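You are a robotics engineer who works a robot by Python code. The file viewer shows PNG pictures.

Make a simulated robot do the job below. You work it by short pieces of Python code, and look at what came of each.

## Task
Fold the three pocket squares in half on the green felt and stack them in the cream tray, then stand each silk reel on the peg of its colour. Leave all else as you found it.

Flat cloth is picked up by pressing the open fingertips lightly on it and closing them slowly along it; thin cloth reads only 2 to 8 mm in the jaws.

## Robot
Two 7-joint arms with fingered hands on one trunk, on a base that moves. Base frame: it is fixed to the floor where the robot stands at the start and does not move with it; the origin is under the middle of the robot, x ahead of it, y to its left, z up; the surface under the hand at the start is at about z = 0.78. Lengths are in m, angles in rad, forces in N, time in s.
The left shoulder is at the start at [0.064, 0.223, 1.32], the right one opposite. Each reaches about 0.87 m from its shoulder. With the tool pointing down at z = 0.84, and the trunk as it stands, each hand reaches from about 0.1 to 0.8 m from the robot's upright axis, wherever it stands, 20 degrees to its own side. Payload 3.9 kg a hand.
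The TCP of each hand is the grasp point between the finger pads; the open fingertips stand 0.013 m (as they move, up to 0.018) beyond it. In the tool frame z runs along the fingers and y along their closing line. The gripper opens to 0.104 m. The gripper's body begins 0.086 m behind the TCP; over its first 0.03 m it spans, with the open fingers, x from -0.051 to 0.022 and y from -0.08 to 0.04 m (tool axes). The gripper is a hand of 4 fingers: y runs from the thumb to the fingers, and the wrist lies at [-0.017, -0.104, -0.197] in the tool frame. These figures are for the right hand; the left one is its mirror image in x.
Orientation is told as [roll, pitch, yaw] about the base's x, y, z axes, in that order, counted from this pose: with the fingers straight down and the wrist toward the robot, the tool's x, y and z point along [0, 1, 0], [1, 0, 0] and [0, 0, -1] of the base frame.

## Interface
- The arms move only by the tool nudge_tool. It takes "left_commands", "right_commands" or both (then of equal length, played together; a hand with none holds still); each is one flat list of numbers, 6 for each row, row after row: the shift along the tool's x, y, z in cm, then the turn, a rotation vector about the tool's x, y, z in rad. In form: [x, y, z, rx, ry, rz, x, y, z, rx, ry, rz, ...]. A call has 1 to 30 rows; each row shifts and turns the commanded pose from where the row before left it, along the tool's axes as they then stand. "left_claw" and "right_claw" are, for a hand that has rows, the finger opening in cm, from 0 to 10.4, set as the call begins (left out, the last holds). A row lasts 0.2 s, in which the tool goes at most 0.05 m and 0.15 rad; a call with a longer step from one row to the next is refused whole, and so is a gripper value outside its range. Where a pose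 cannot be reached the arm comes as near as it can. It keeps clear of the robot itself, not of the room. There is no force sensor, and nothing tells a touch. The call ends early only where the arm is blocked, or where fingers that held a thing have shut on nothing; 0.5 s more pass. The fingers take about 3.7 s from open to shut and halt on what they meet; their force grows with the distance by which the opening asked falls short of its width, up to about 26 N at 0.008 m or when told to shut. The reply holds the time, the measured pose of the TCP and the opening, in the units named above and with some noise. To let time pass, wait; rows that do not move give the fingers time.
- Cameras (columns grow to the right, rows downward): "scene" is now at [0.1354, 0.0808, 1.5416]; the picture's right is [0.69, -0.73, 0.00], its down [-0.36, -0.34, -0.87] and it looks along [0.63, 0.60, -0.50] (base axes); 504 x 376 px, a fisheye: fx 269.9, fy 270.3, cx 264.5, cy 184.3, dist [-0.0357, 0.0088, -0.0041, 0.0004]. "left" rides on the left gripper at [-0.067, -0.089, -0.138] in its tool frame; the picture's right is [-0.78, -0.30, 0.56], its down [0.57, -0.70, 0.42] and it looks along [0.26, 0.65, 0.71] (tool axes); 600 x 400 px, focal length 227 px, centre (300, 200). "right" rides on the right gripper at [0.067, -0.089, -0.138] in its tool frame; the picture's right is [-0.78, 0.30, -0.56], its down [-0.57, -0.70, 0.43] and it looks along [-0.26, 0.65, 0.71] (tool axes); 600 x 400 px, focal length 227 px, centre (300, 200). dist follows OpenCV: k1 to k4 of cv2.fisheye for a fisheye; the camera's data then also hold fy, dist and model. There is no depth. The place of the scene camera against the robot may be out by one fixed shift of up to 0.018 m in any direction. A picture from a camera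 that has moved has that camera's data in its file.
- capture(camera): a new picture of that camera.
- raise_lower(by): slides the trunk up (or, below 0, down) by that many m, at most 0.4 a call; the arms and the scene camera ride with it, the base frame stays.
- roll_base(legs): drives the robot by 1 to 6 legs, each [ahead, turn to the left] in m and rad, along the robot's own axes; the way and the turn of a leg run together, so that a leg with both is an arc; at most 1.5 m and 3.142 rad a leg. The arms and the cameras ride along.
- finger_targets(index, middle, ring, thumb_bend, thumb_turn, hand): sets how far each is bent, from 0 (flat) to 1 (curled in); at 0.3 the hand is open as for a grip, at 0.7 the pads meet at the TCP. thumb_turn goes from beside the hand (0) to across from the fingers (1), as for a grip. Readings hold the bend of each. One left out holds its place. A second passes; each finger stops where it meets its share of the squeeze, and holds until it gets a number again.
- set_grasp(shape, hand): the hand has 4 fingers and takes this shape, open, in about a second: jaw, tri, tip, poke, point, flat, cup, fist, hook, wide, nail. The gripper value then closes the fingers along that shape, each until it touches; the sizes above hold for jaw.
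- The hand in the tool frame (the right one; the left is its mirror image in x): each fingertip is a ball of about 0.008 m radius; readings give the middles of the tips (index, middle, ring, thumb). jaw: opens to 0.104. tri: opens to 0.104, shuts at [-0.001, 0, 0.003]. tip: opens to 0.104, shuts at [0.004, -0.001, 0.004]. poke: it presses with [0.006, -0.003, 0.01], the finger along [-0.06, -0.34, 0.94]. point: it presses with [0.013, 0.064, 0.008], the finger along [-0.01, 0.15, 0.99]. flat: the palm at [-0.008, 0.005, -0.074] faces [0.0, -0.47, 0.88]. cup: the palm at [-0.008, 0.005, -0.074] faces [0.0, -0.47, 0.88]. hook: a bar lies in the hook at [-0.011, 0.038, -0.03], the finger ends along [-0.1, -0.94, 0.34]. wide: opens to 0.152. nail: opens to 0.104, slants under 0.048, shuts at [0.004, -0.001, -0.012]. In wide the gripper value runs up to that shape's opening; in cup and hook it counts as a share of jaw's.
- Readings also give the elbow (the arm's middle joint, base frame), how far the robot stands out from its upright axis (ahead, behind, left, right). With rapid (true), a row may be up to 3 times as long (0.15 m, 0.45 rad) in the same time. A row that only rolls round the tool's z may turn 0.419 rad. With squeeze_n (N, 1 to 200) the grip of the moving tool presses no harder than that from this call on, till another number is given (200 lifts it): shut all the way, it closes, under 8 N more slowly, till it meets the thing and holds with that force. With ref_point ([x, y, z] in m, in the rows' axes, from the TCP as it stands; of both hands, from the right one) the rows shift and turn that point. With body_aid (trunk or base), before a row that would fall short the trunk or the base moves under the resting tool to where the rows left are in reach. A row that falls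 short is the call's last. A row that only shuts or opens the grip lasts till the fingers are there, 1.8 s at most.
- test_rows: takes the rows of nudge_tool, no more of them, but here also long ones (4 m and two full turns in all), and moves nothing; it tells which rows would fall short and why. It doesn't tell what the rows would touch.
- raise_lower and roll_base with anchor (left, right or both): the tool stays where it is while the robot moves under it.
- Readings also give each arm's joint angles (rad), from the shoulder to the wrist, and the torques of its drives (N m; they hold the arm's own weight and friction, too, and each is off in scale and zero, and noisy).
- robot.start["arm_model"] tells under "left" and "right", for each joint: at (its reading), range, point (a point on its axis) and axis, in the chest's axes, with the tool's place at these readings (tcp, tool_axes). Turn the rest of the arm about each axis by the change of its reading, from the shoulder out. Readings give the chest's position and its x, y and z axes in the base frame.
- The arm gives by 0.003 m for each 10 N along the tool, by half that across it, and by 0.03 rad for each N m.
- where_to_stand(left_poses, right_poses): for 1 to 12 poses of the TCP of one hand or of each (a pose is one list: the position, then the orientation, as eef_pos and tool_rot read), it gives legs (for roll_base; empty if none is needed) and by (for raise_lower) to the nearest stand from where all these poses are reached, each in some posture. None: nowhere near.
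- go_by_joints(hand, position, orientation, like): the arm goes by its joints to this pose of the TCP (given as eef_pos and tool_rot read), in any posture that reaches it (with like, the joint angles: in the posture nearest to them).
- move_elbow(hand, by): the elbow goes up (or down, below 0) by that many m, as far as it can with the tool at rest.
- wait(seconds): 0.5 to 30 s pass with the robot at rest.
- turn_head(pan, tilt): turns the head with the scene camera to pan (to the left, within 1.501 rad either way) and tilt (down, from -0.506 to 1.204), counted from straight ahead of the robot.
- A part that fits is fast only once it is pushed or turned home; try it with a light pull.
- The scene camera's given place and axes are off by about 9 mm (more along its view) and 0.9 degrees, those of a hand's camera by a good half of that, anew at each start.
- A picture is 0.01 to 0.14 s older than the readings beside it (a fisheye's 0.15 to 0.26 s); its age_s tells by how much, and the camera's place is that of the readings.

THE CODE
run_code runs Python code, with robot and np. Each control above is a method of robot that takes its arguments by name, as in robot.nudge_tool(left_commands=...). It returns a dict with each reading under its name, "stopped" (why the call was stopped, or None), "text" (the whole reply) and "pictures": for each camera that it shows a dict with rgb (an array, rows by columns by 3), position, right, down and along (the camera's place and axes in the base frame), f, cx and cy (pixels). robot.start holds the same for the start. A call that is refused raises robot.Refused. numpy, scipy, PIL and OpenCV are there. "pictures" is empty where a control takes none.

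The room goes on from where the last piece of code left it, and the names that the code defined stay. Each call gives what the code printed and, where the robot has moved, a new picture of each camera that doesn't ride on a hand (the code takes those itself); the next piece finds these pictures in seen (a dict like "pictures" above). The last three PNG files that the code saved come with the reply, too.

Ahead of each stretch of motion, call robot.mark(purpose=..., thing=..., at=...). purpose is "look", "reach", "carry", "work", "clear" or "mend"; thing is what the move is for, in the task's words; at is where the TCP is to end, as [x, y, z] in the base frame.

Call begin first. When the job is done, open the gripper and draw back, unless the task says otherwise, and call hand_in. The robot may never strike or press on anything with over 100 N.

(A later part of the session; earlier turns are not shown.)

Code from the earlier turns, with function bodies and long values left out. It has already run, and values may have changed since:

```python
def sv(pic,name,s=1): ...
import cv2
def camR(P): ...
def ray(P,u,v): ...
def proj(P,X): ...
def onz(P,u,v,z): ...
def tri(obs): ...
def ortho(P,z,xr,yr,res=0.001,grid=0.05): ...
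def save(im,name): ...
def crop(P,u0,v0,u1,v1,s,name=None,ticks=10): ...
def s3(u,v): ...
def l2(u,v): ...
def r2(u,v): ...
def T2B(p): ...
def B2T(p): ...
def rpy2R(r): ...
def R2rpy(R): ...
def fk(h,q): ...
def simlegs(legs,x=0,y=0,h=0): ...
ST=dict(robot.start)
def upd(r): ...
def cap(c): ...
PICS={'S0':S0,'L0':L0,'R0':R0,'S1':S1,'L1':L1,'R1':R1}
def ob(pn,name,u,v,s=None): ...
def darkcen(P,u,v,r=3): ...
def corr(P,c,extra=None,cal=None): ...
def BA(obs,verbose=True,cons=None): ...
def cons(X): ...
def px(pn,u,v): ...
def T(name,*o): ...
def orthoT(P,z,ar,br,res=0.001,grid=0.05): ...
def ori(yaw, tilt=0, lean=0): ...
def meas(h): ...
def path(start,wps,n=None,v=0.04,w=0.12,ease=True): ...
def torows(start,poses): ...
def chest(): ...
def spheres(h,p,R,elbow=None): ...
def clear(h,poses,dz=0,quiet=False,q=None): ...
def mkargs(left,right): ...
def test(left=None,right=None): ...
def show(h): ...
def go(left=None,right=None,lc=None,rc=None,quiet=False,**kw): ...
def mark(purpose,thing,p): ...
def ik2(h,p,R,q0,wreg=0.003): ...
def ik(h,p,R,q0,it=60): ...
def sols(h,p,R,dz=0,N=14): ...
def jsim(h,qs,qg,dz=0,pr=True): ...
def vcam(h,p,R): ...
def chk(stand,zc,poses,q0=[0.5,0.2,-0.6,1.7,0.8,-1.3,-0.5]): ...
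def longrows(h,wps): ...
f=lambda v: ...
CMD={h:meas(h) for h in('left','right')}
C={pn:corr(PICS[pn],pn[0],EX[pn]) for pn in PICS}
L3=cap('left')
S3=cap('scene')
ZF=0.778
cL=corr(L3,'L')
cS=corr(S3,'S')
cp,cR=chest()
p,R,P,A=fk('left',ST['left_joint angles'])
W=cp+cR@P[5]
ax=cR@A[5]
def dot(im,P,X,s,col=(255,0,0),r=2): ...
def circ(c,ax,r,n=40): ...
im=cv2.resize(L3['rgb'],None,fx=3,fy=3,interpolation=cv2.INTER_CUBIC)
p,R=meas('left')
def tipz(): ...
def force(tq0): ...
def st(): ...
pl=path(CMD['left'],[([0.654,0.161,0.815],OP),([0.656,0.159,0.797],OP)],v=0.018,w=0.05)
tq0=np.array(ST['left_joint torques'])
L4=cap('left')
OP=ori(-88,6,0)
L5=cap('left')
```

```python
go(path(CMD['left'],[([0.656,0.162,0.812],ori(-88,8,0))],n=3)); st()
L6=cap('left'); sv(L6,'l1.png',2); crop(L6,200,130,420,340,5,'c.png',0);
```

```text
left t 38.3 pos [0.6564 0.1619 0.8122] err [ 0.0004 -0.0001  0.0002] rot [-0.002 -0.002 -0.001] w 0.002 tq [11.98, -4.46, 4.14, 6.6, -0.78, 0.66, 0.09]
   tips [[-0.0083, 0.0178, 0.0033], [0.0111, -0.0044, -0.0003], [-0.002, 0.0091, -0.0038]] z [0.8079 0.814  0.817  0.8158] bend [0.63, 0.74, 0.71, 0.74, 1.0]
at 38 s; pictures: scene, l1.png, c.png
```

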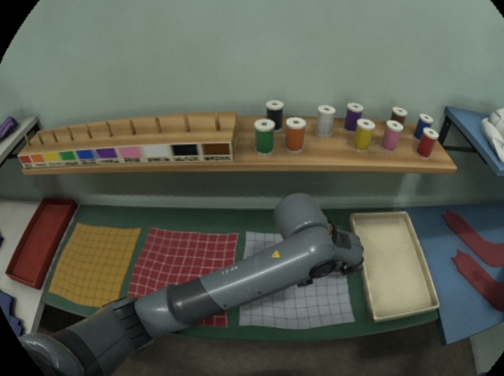

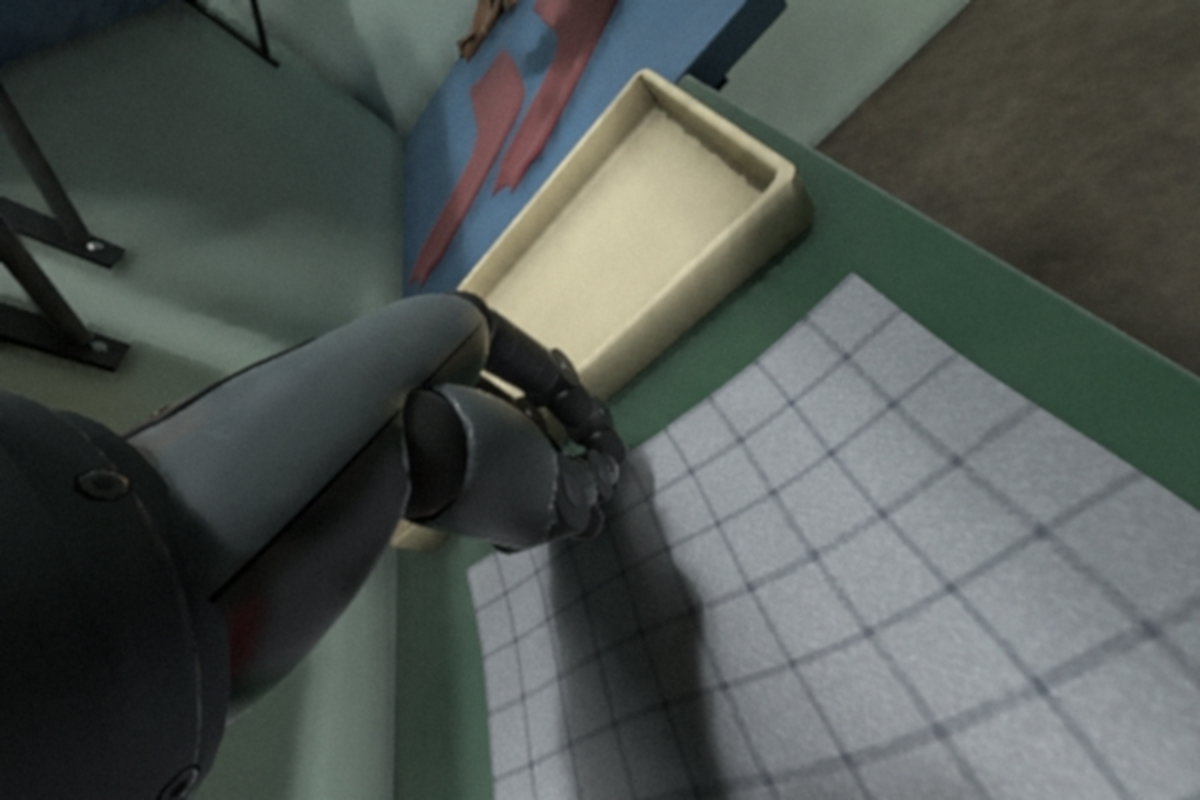

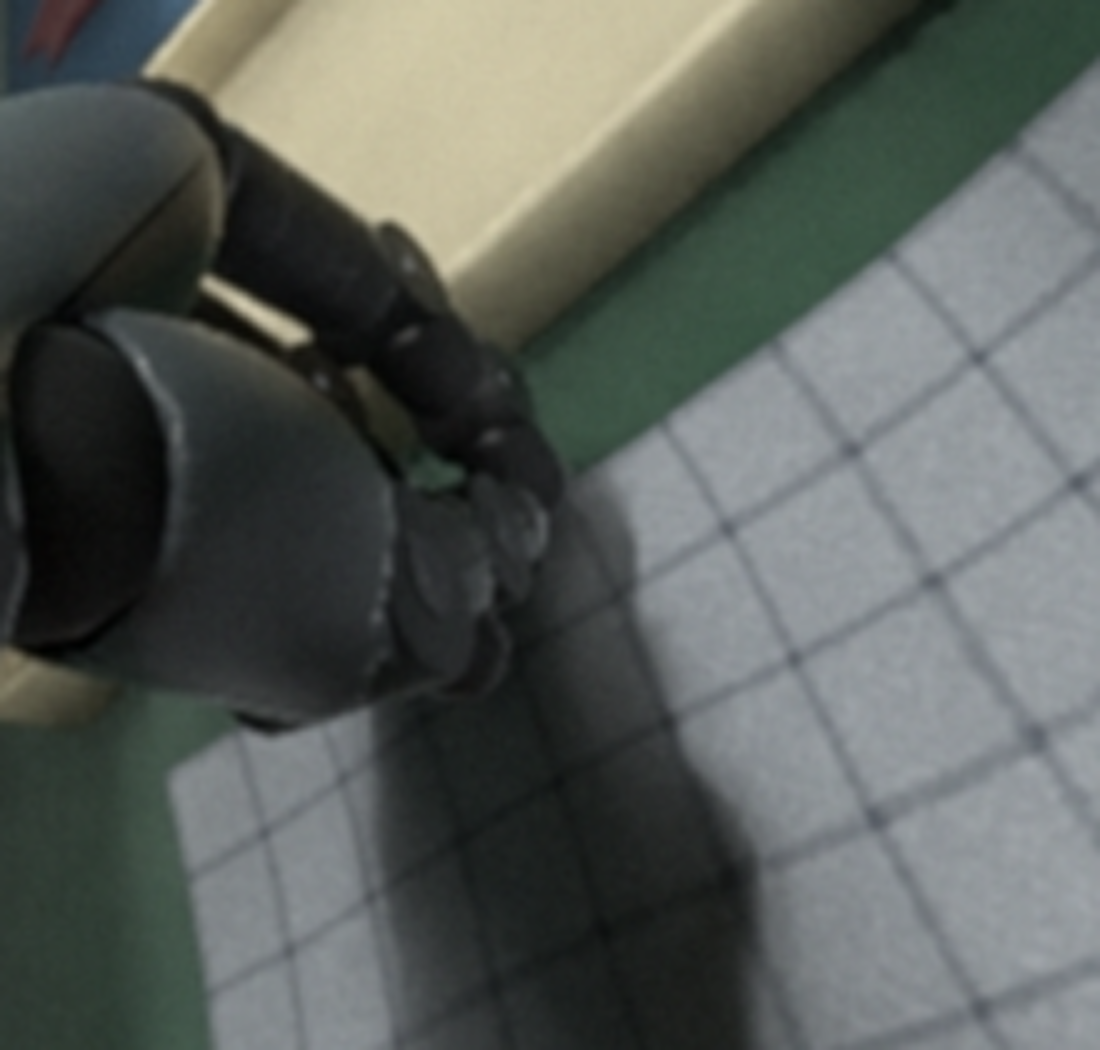

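```python
ims=[orthoT(corr(P,'L'),ZF,(0.50,0.80),(0.09,0.29),0.0004,0.025) for P in (L4,L5,L6)]
save(np.hstack(ims),'o.png')
import matplotlib; matplotlib.use('Agg'); import matplotlib.pyplot as plt
fig,axs=plt.subplots(2,1,figsize=(14,9))
for P,off in ((corr(L3,'L'),0),(corr(L6,'L'),0.002),(C['R2'],0.004)):
    im=orthoT(P,ZF,(0.515,0.545),(0.13,0.37),0.00025,0).astype(float)[...,2]
    lo=im[-8:].mean(0);hi=im[:8].mean(0); fr=np.clip((im-lo)/(hi-lo+1e-6),0,1); a=0.545-fr.sum(0)*0.00025
    a[(hi-lo)<30]=np.nan
    axs[0].plot(0.37-np.arange(len(a))*0.00025,a+off)
    im=orthoT(P,ZF,(0.54,0.78),(0.115,0.14),0.00025,0).astype(float)[...,2]
    lo=im[:,-8:].mean(1);hi=im[:,:8].mean(1); fr=np.clip((im-lo[:,None])/(hi-lo+1e-6)[:,None],0,1); b=0.14-fr.sum(1)*0.00025; b[(hi-lo)<30]=np.nan
    axs[1].plot(0.78-np.arange(len(b))*0.00025,b+off)
axs[0].grid();axs[1].grid(); fig.savefig('c.png')
```

```text
Traceback (most recent call last):
  File "code29", line 4, in <module>
    import matplotlib; matplotlib.use('Agg'); import matplotlib.pyplot as plt
    ^^^^^^^^^^^^^^^^^
ModuleNotFoundError: No module named 'matplotlib'
at 38 s; pictures: o.png
```

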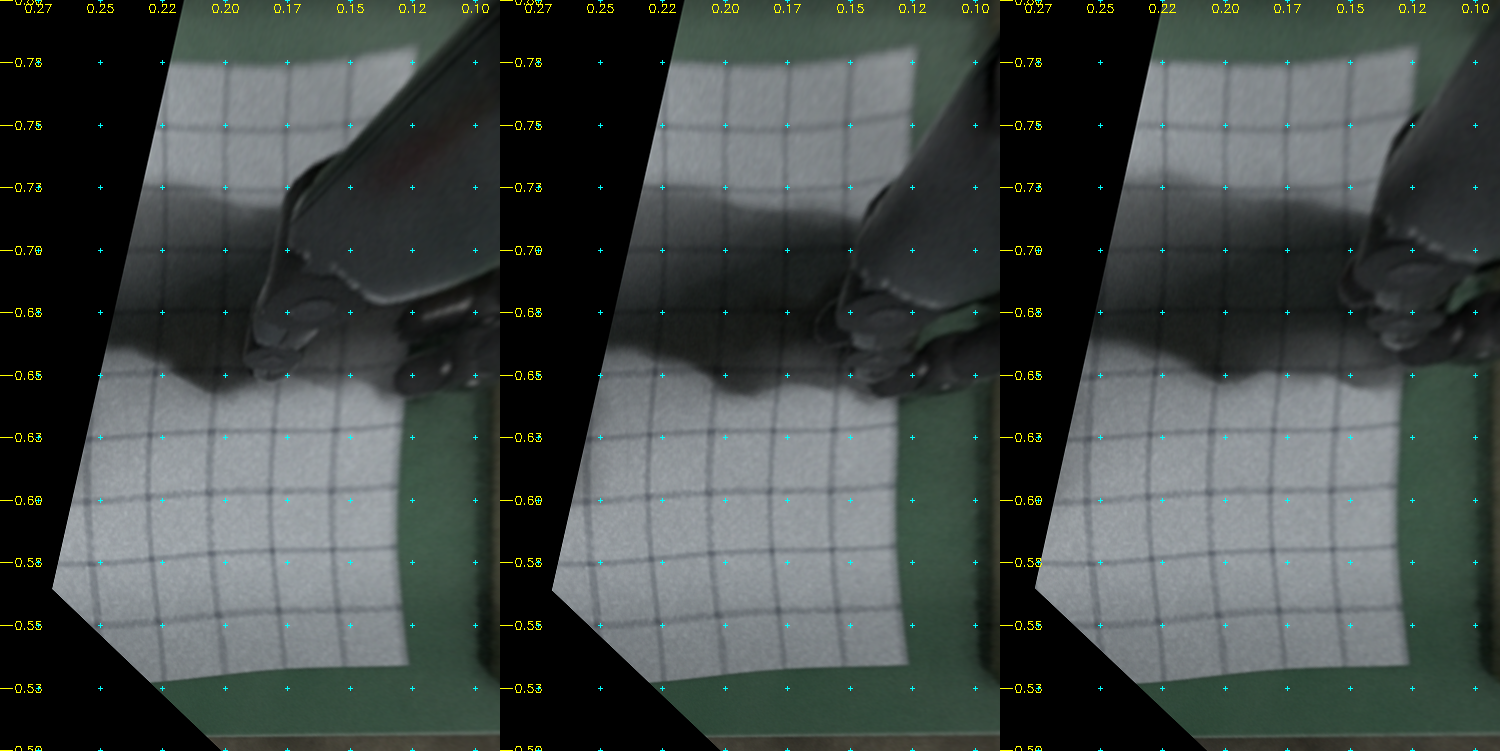

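```python
mark('mend','grey pocket square',[0.654,0.182,0.793])
OP=ori(-89,1.5,0)
pl=path(CMD['left'],[([0.654,0.182,0.806],ori(-89,5,0)),([0.654,0.182,0.799],OP)],n=5)
clear('left',pl); go(pl,lc=7.0); st()
go([CMD['left']]); st(); tq0=np.array(ST['left_joint torques'])
```

```text
left clear (0.023, 4, 'wrist', 'shelf') ik err 0.0000 q [ 0.56  0.27 -0.9   1.85  0.85 -1.29 -0.37] elbow [0.467 0.568 0.918]
left t 39.7 pos [0.6538 0.1811 0.7988] err [-0.0002 -0.0009 -0.0002] rot [0.001 0.002 0.001] w 0.0716 tq [12.33, -3.53, 4.38, 6.62, -0.76, 0.63, 0.09]
   tips [[-0.0106, 0.0426, 0.0032], [0.0109, 0.0436, 0.0027], [-0.0003, -0.0441, 0.0026]] z [0.7953 0.7964 0.7998 0.7962] bend [0.43, 0.43, 0.43, 0.42, 0.99]
left t 40.0 pos [0.6538 0.181  0.799 ] err [-0.0002 -0.001   0.    ] rot [0.001 0.004 0.001] w 0.072 tq [11.97, -3.13, 4.17, 6.76, -0.68, 0.73, 0.1]
   tips [[-0.0106, 0.0426, 0.0032], [0.0109, 0.0436, 0.0027], [-0.0003, -0.0441, 0.0026]] z [0.7954 0.7966 0.8001 0.7964] bend [0.43, 0.43, 0.43, 0.42, 0.99]
at 40 s; pictures: scene
```

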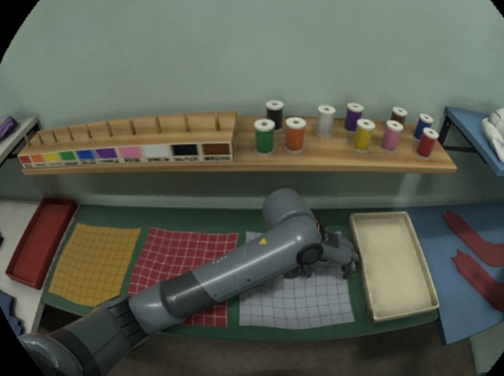

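```python
go(path(CMD['left'],[([0.654,0.182,0.7908],OP)],n=2)); st(); print('   F',force(tq0))
La=cap('left')
go([CMD['left']],lc=5.8); st(); print('   F',force(tq0))
Lb=cap('left')
def pair(Ps,name,box=(220,150,460,380),s=3): save(np.hstack([crop(P,*box,s,None,0) for P in Ps]),name)
pair([La,Lb],'c.png')
save(np.hstack([orthoT(corr(P,'L'),ZF,(0.50,0.80),(0.09,0.33),0.0004,0.025) for P in (La,Lb)]),'o.png')
```

```text
left t 40.9 pos [0.6541 0.1811 0.7917] err [ 0.0001 -0.0009  0.0009] rot [-0.002  0.004  0.001] w 0.0718 tq [10.8, -2.33, 3.6, 6.39, -0.54, 0.41, 0.05]
   tips [[-0.0106, 0.0426, 0.0032], [0.0109, 0.0436, 0.0027], [-0.0003, -0.0441, 0.0026]] z [0.7883 0.7894 0.7929 0.789 ] bend [0.43, 0.43, 0.43, 0.42, 0.99]
   F [ 1.4604 -1.6623  1.1471]
left t 42.4 pos [0.6539 0.181  0.7912] err [-0.0001 -0.001   0.0004] rot [0.    0.004 0.001] w 0.0338 tq [10.94, -2.14, 3.78, 5.47, -0.81, 0.1, -0.01]
   tips [[-0.0087, 0.0209, 0.0028], [0.011, 0.025, 0.0012], [-0.0009, -0.0134, -0.0003]] z [0.7881 0.7903 0.7929 0.7915] bend [0.61, 0.58, 0.56, 0.62, 1.0]
   F [-0.3008 -0.888   2.7572]
at 42 s; pictures: scene, c.png, o.png
```

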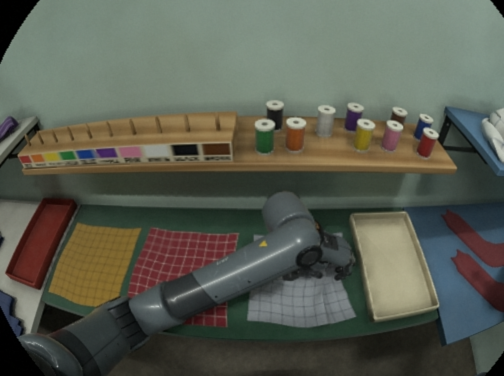

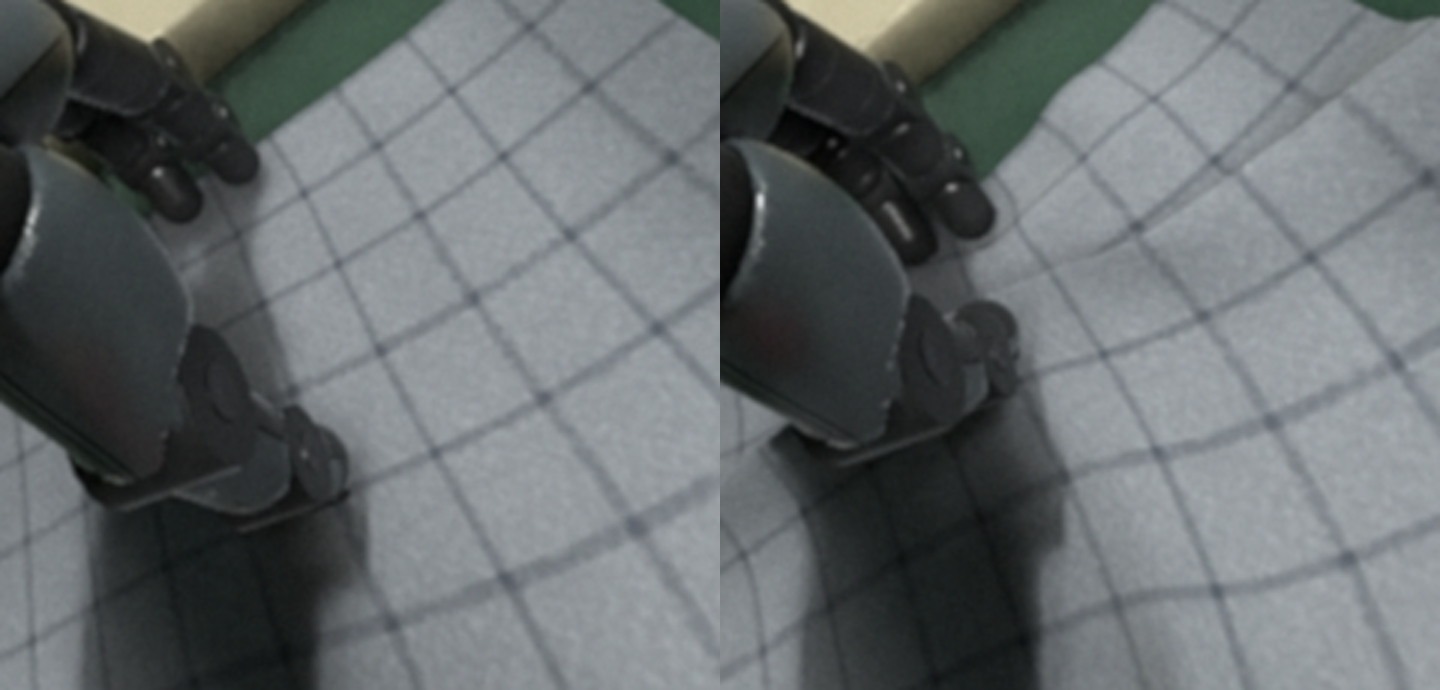

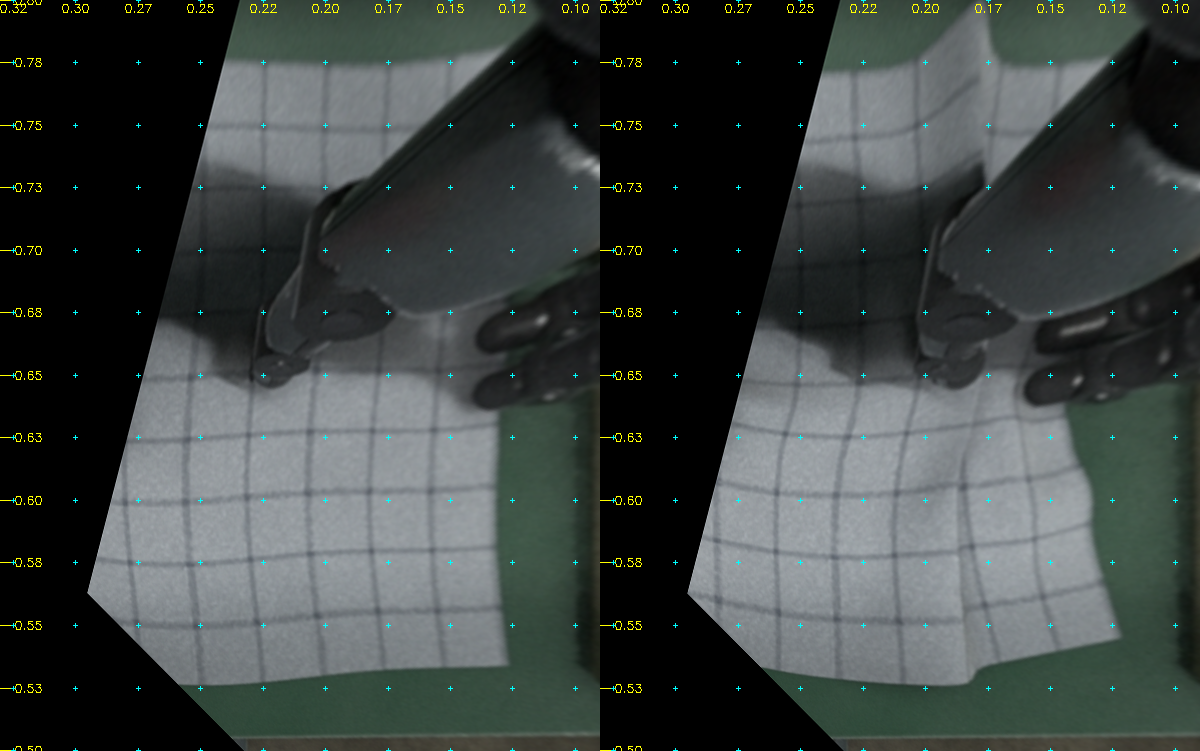

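```python
mark('work','grey pocket square',[0.654,0.182,0.791])
go([CMD['left']],lc=0); st(); print('   F',force(tq0))
Lc=cap('left'); sv(Lc,'l1.png',2); pair([Lb,Lc],'c.png')
```

```text
STOPPED stopped in row 1 (left hand): the held thing left the tool; the commanded pose is now the measured one
time: 44.1
left_eef_pos: [0.587, 0.3402, 0.7928]
left_tool_rot: [0.03, 0.0, -1.299]
left_grip_width: 0.0
left_shape: jaw
left_bend: [0.69, 0.71, 0.72, 0.7, 1.0]
left_fingertips: [[-0.0074, 0.0057, 0.0048], [0.0109, 0.0033, 0.0054], [0.0288, -0.0002, 0.0], [0.0001, -0.0064, 0.0046]]
left_joint angles: [0.555, 0.272, -0.906, 1.843, 0.84, -1.274, -0.372]
left_joint torques: [11.34, -2.38, 3.58, 5.78, -0.75, 0.22, 0.06]
left_elbow: [0.3079, 0.6671, 0.9169]
right_eef_pos: [0.5933, -0.218, 0.9106]
right_tool_rot: [-0.002, 0.002, -0.792]
right_grip_width: 0.1036
right_shape: jaw
right_bend: [0.3, 0.3, 0.3, 0.3, 0.98]
right_fingertips: [[0.0119, 0.0593, 0.0031], [-0.0112, 0.0599, 0.0049], [-0.0356, 0.0598, 0.0008], [-0.0003, -0.0602, 0.0011]]
right_joint angles: [1.154, 2.426, -1.791, 1.808, -1.714, 0.59, -2.243]
right_joint torques: [2.67, 5.91, 7.93, -3.93, 0.47, -0.45, -0.04]
right_elbow: [0.2191, -0.097, 1.281]
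left joints allow a turn about the tool's z of: [2.967, -1.396]
trunk travel left (down, up): [-0.601, 0.339]
robot x, y, heading: [0.135, 0.3528, 0.253]
stands out: [0.49, 0.24, 0.33, 0.75]
chest position: [0.1337, 0.3509, 1.1486]
chest axes: [[0.9675, 0.2529, 0.0001], [-0.2529, 0.9675, 0.0003], [0.0, -0.0003, 1.0]]
head pan, tilt: [0.002, 0.749]
stopped in row 1 (left hand): the held thing left the tool; the commanded pose is now the measured one
left t 44.1 pos [0.6538 0.1811 0.7928] err [0. 0. 0.] rot [0. 0. 0.] w 0.0 tq [11.34, -2.38, 3.58, 5.78, -0.75, 0.22, 0.06]
   tips [[-0.0074, 0.0057, 0.0048], [0.0109, 0.0033, 0.0054], [0.0001, -0.0064, 0.0046]] z [0.7878 0.7877 0.7937 0.7882] bend [0.69, 0.71, 0.72, 0.7, 1.0]
   F [-0.0909 -0.5359  2.2101]
at 44 s; pictures: scene, l1.png, c.png
```

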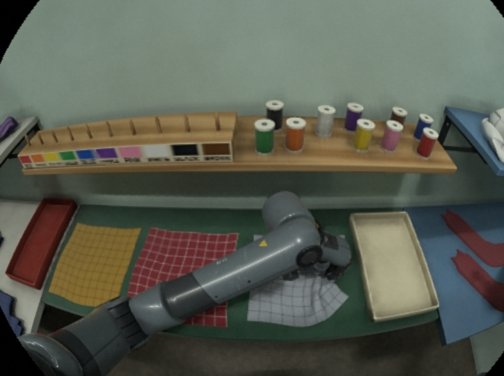

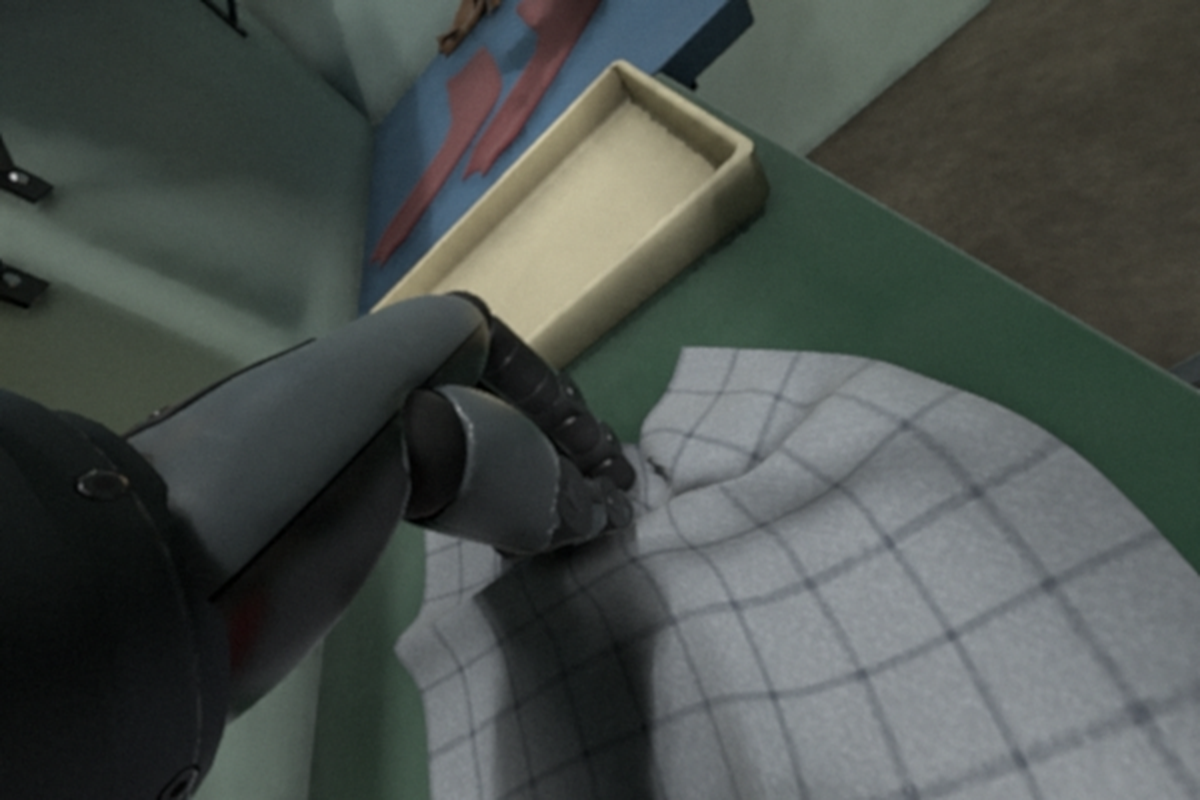

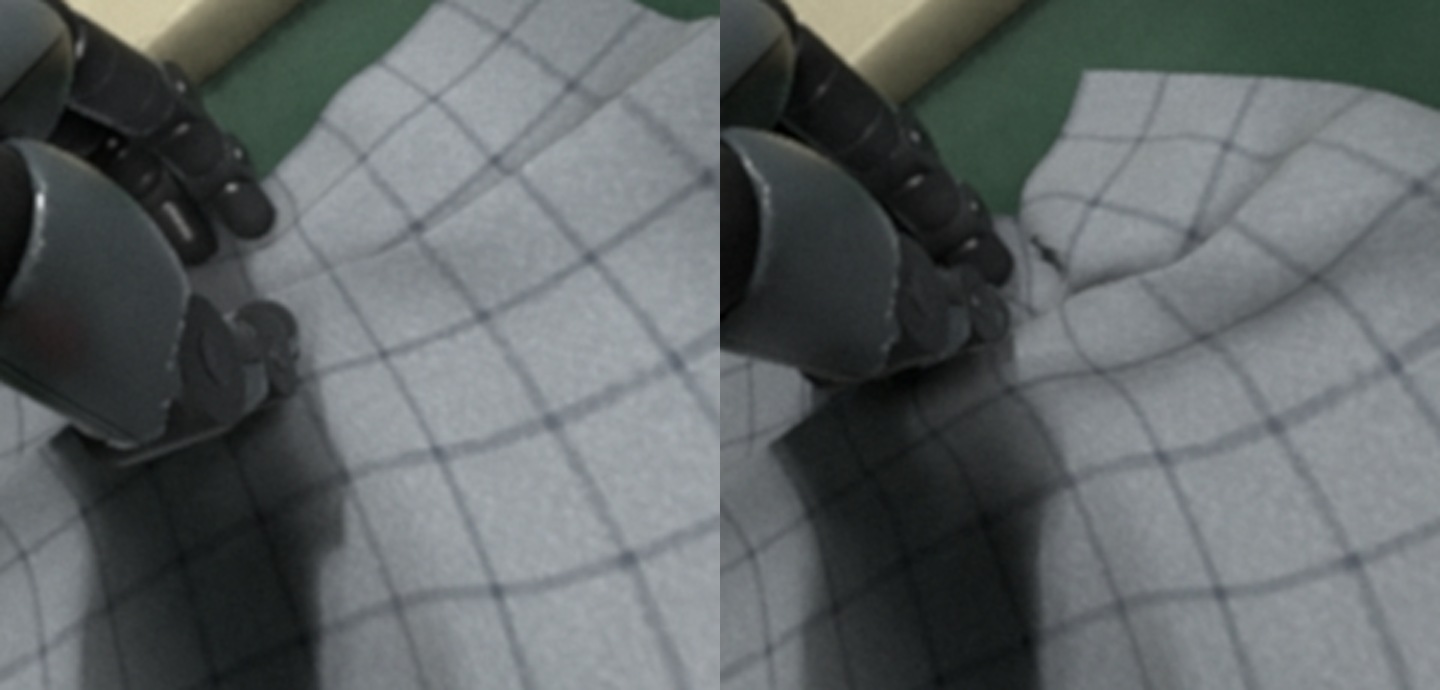

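```python
go(path(CMD['left'],[([0.654,0.186,0.817],ori(-89,7,0))],n=4)); st()
Ld=cap('left'); sv(Ld,'l1.png',2); pair([Lc,Ld],'c.png'); Sd=cap('scene'); crop(Sd,200,190,400,350,6,'s1.png',0);
```

```text
left t 45.4 pos [0.6538 0.1866 0.8157] err [-0.0002  0.0006 -0.0013] rot [0.004 0.003 0.001] w 0.0 tq [12.13, -3.51, 4.55, 6.03, -0.71, 0.6, 0.09]
   tips [[-0.0078, 0.0055, 0.0046], [0.0108, 0.0047, 0.0044], [0.001, -0.0047, 0.0027]] z [0.8102 0.8127 0.8189 0.8132] bend [0.7, 0.71, 0.71, 0.7, 1.0]
at 46 s; pictures: scene, l1.png, c.png, s1.png
```

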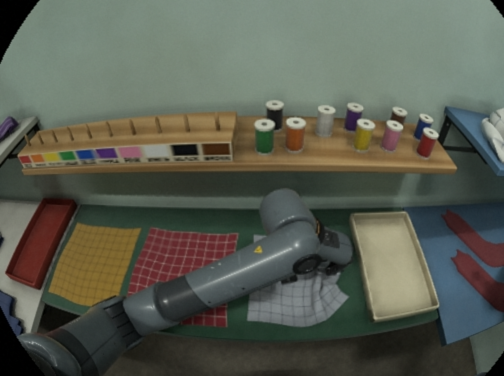

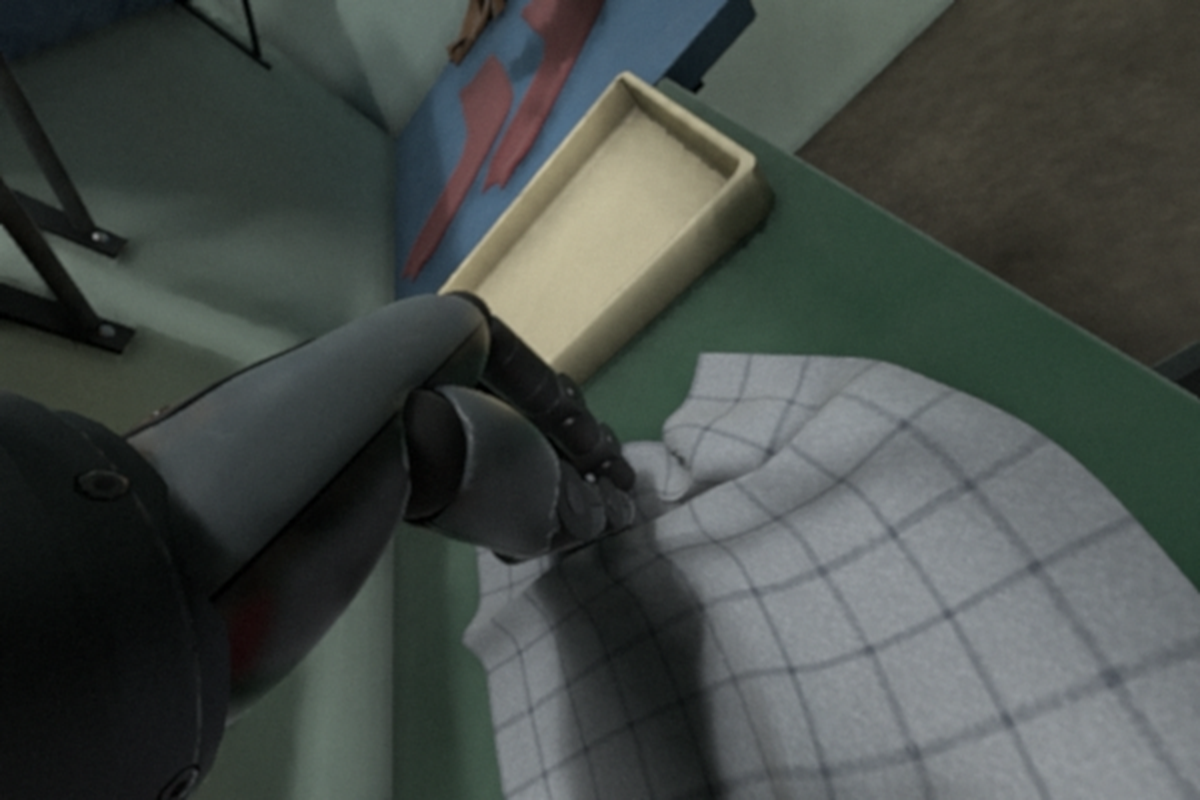

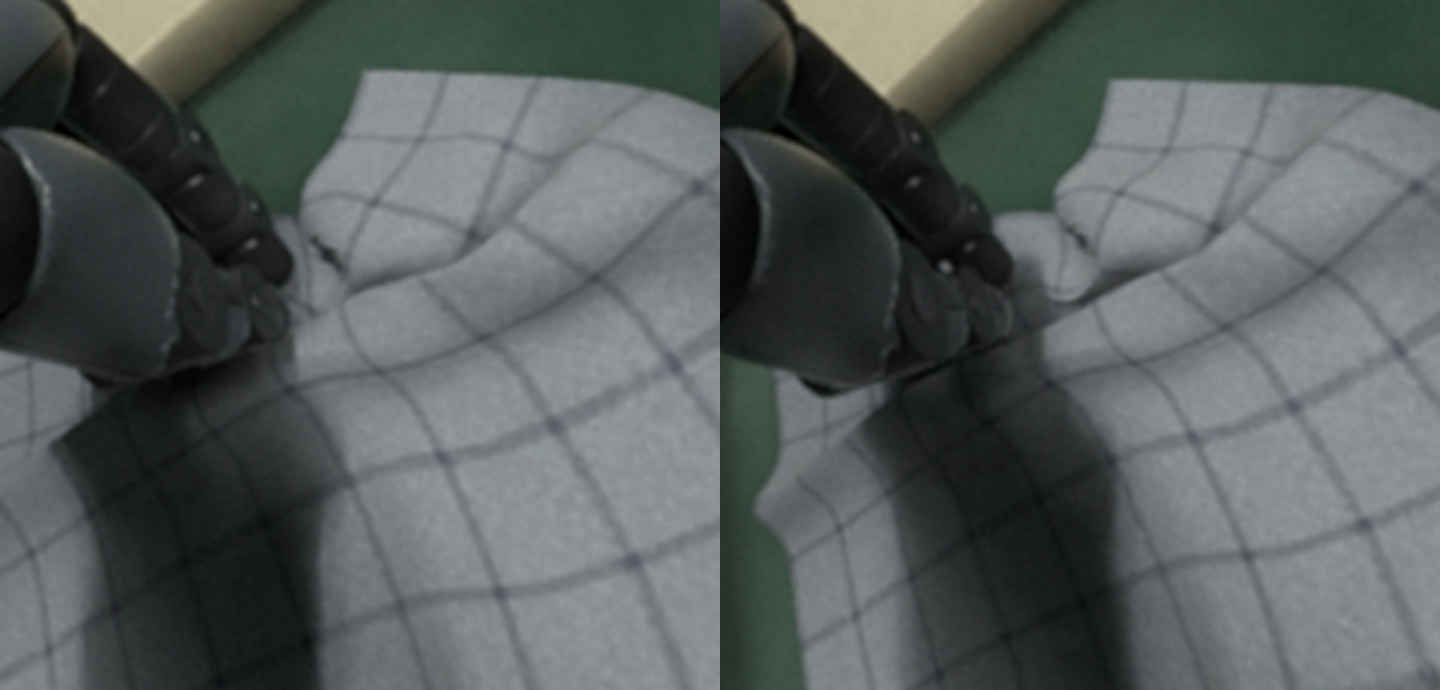

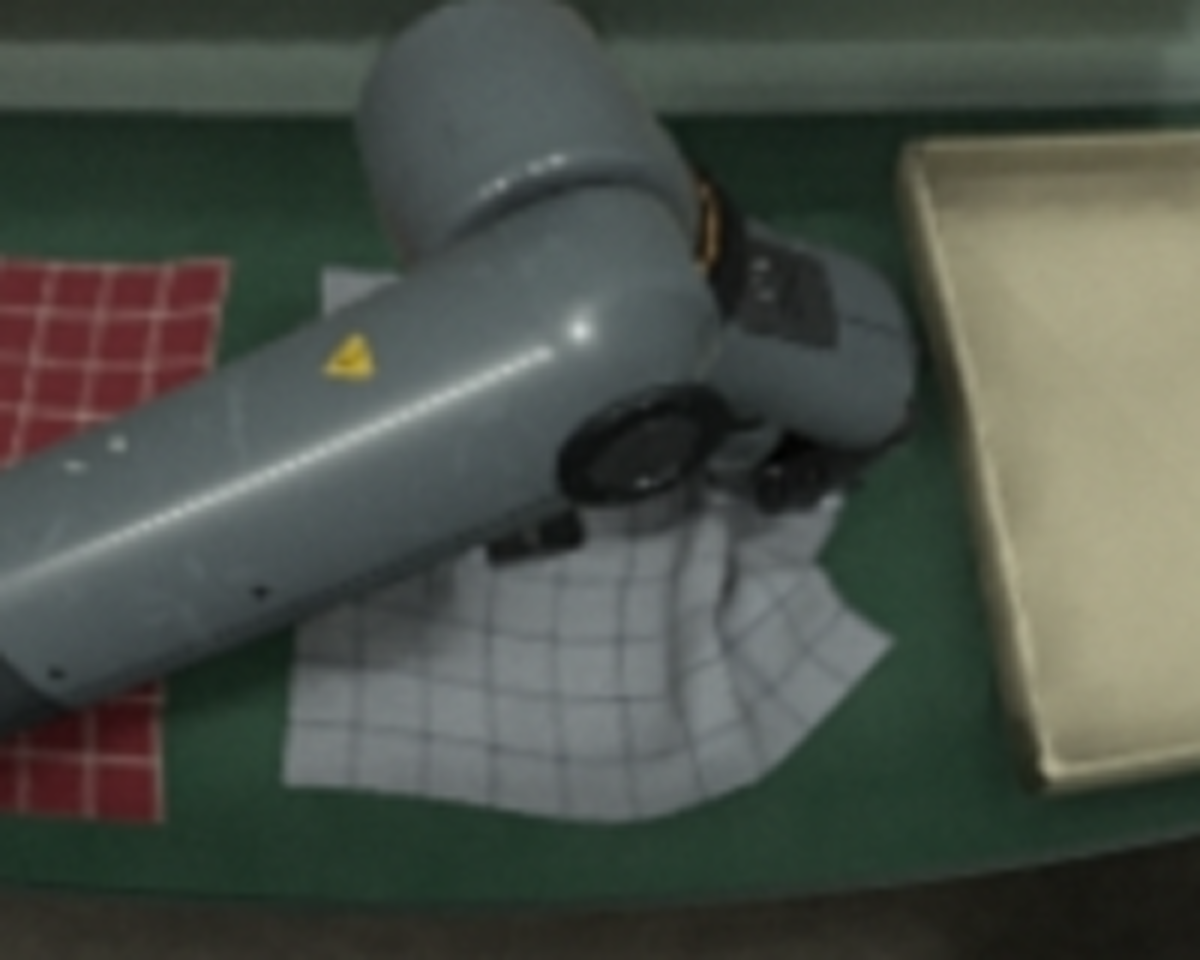

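```python
save(np.hstack([orthoT(corr(P,'L'),ZF+0.003,(0.50,0.82),(0.09,0.29),0.0004,0.025) for P in (Lb,Lc,Ld)]),'o.png')
def enh(P,box,s,g=1.0):
    im=crop(P,*box,s,None,0).astype(float); im=np.log(im+8); lo,hi=np.percentile(im,[1,99.7]); return (np.clip((im-lo)/(hi-lo),0,1)**g*255).astype(np.uint8)
save(enh(Ld,(220,160,480,350),6,1.5),'c.png'); save(enh(Lb,(200,120,480,360),5,1.5),'c2.png')
```

```text
at 46 s; pictures: o.png, c.png, c2.png
```

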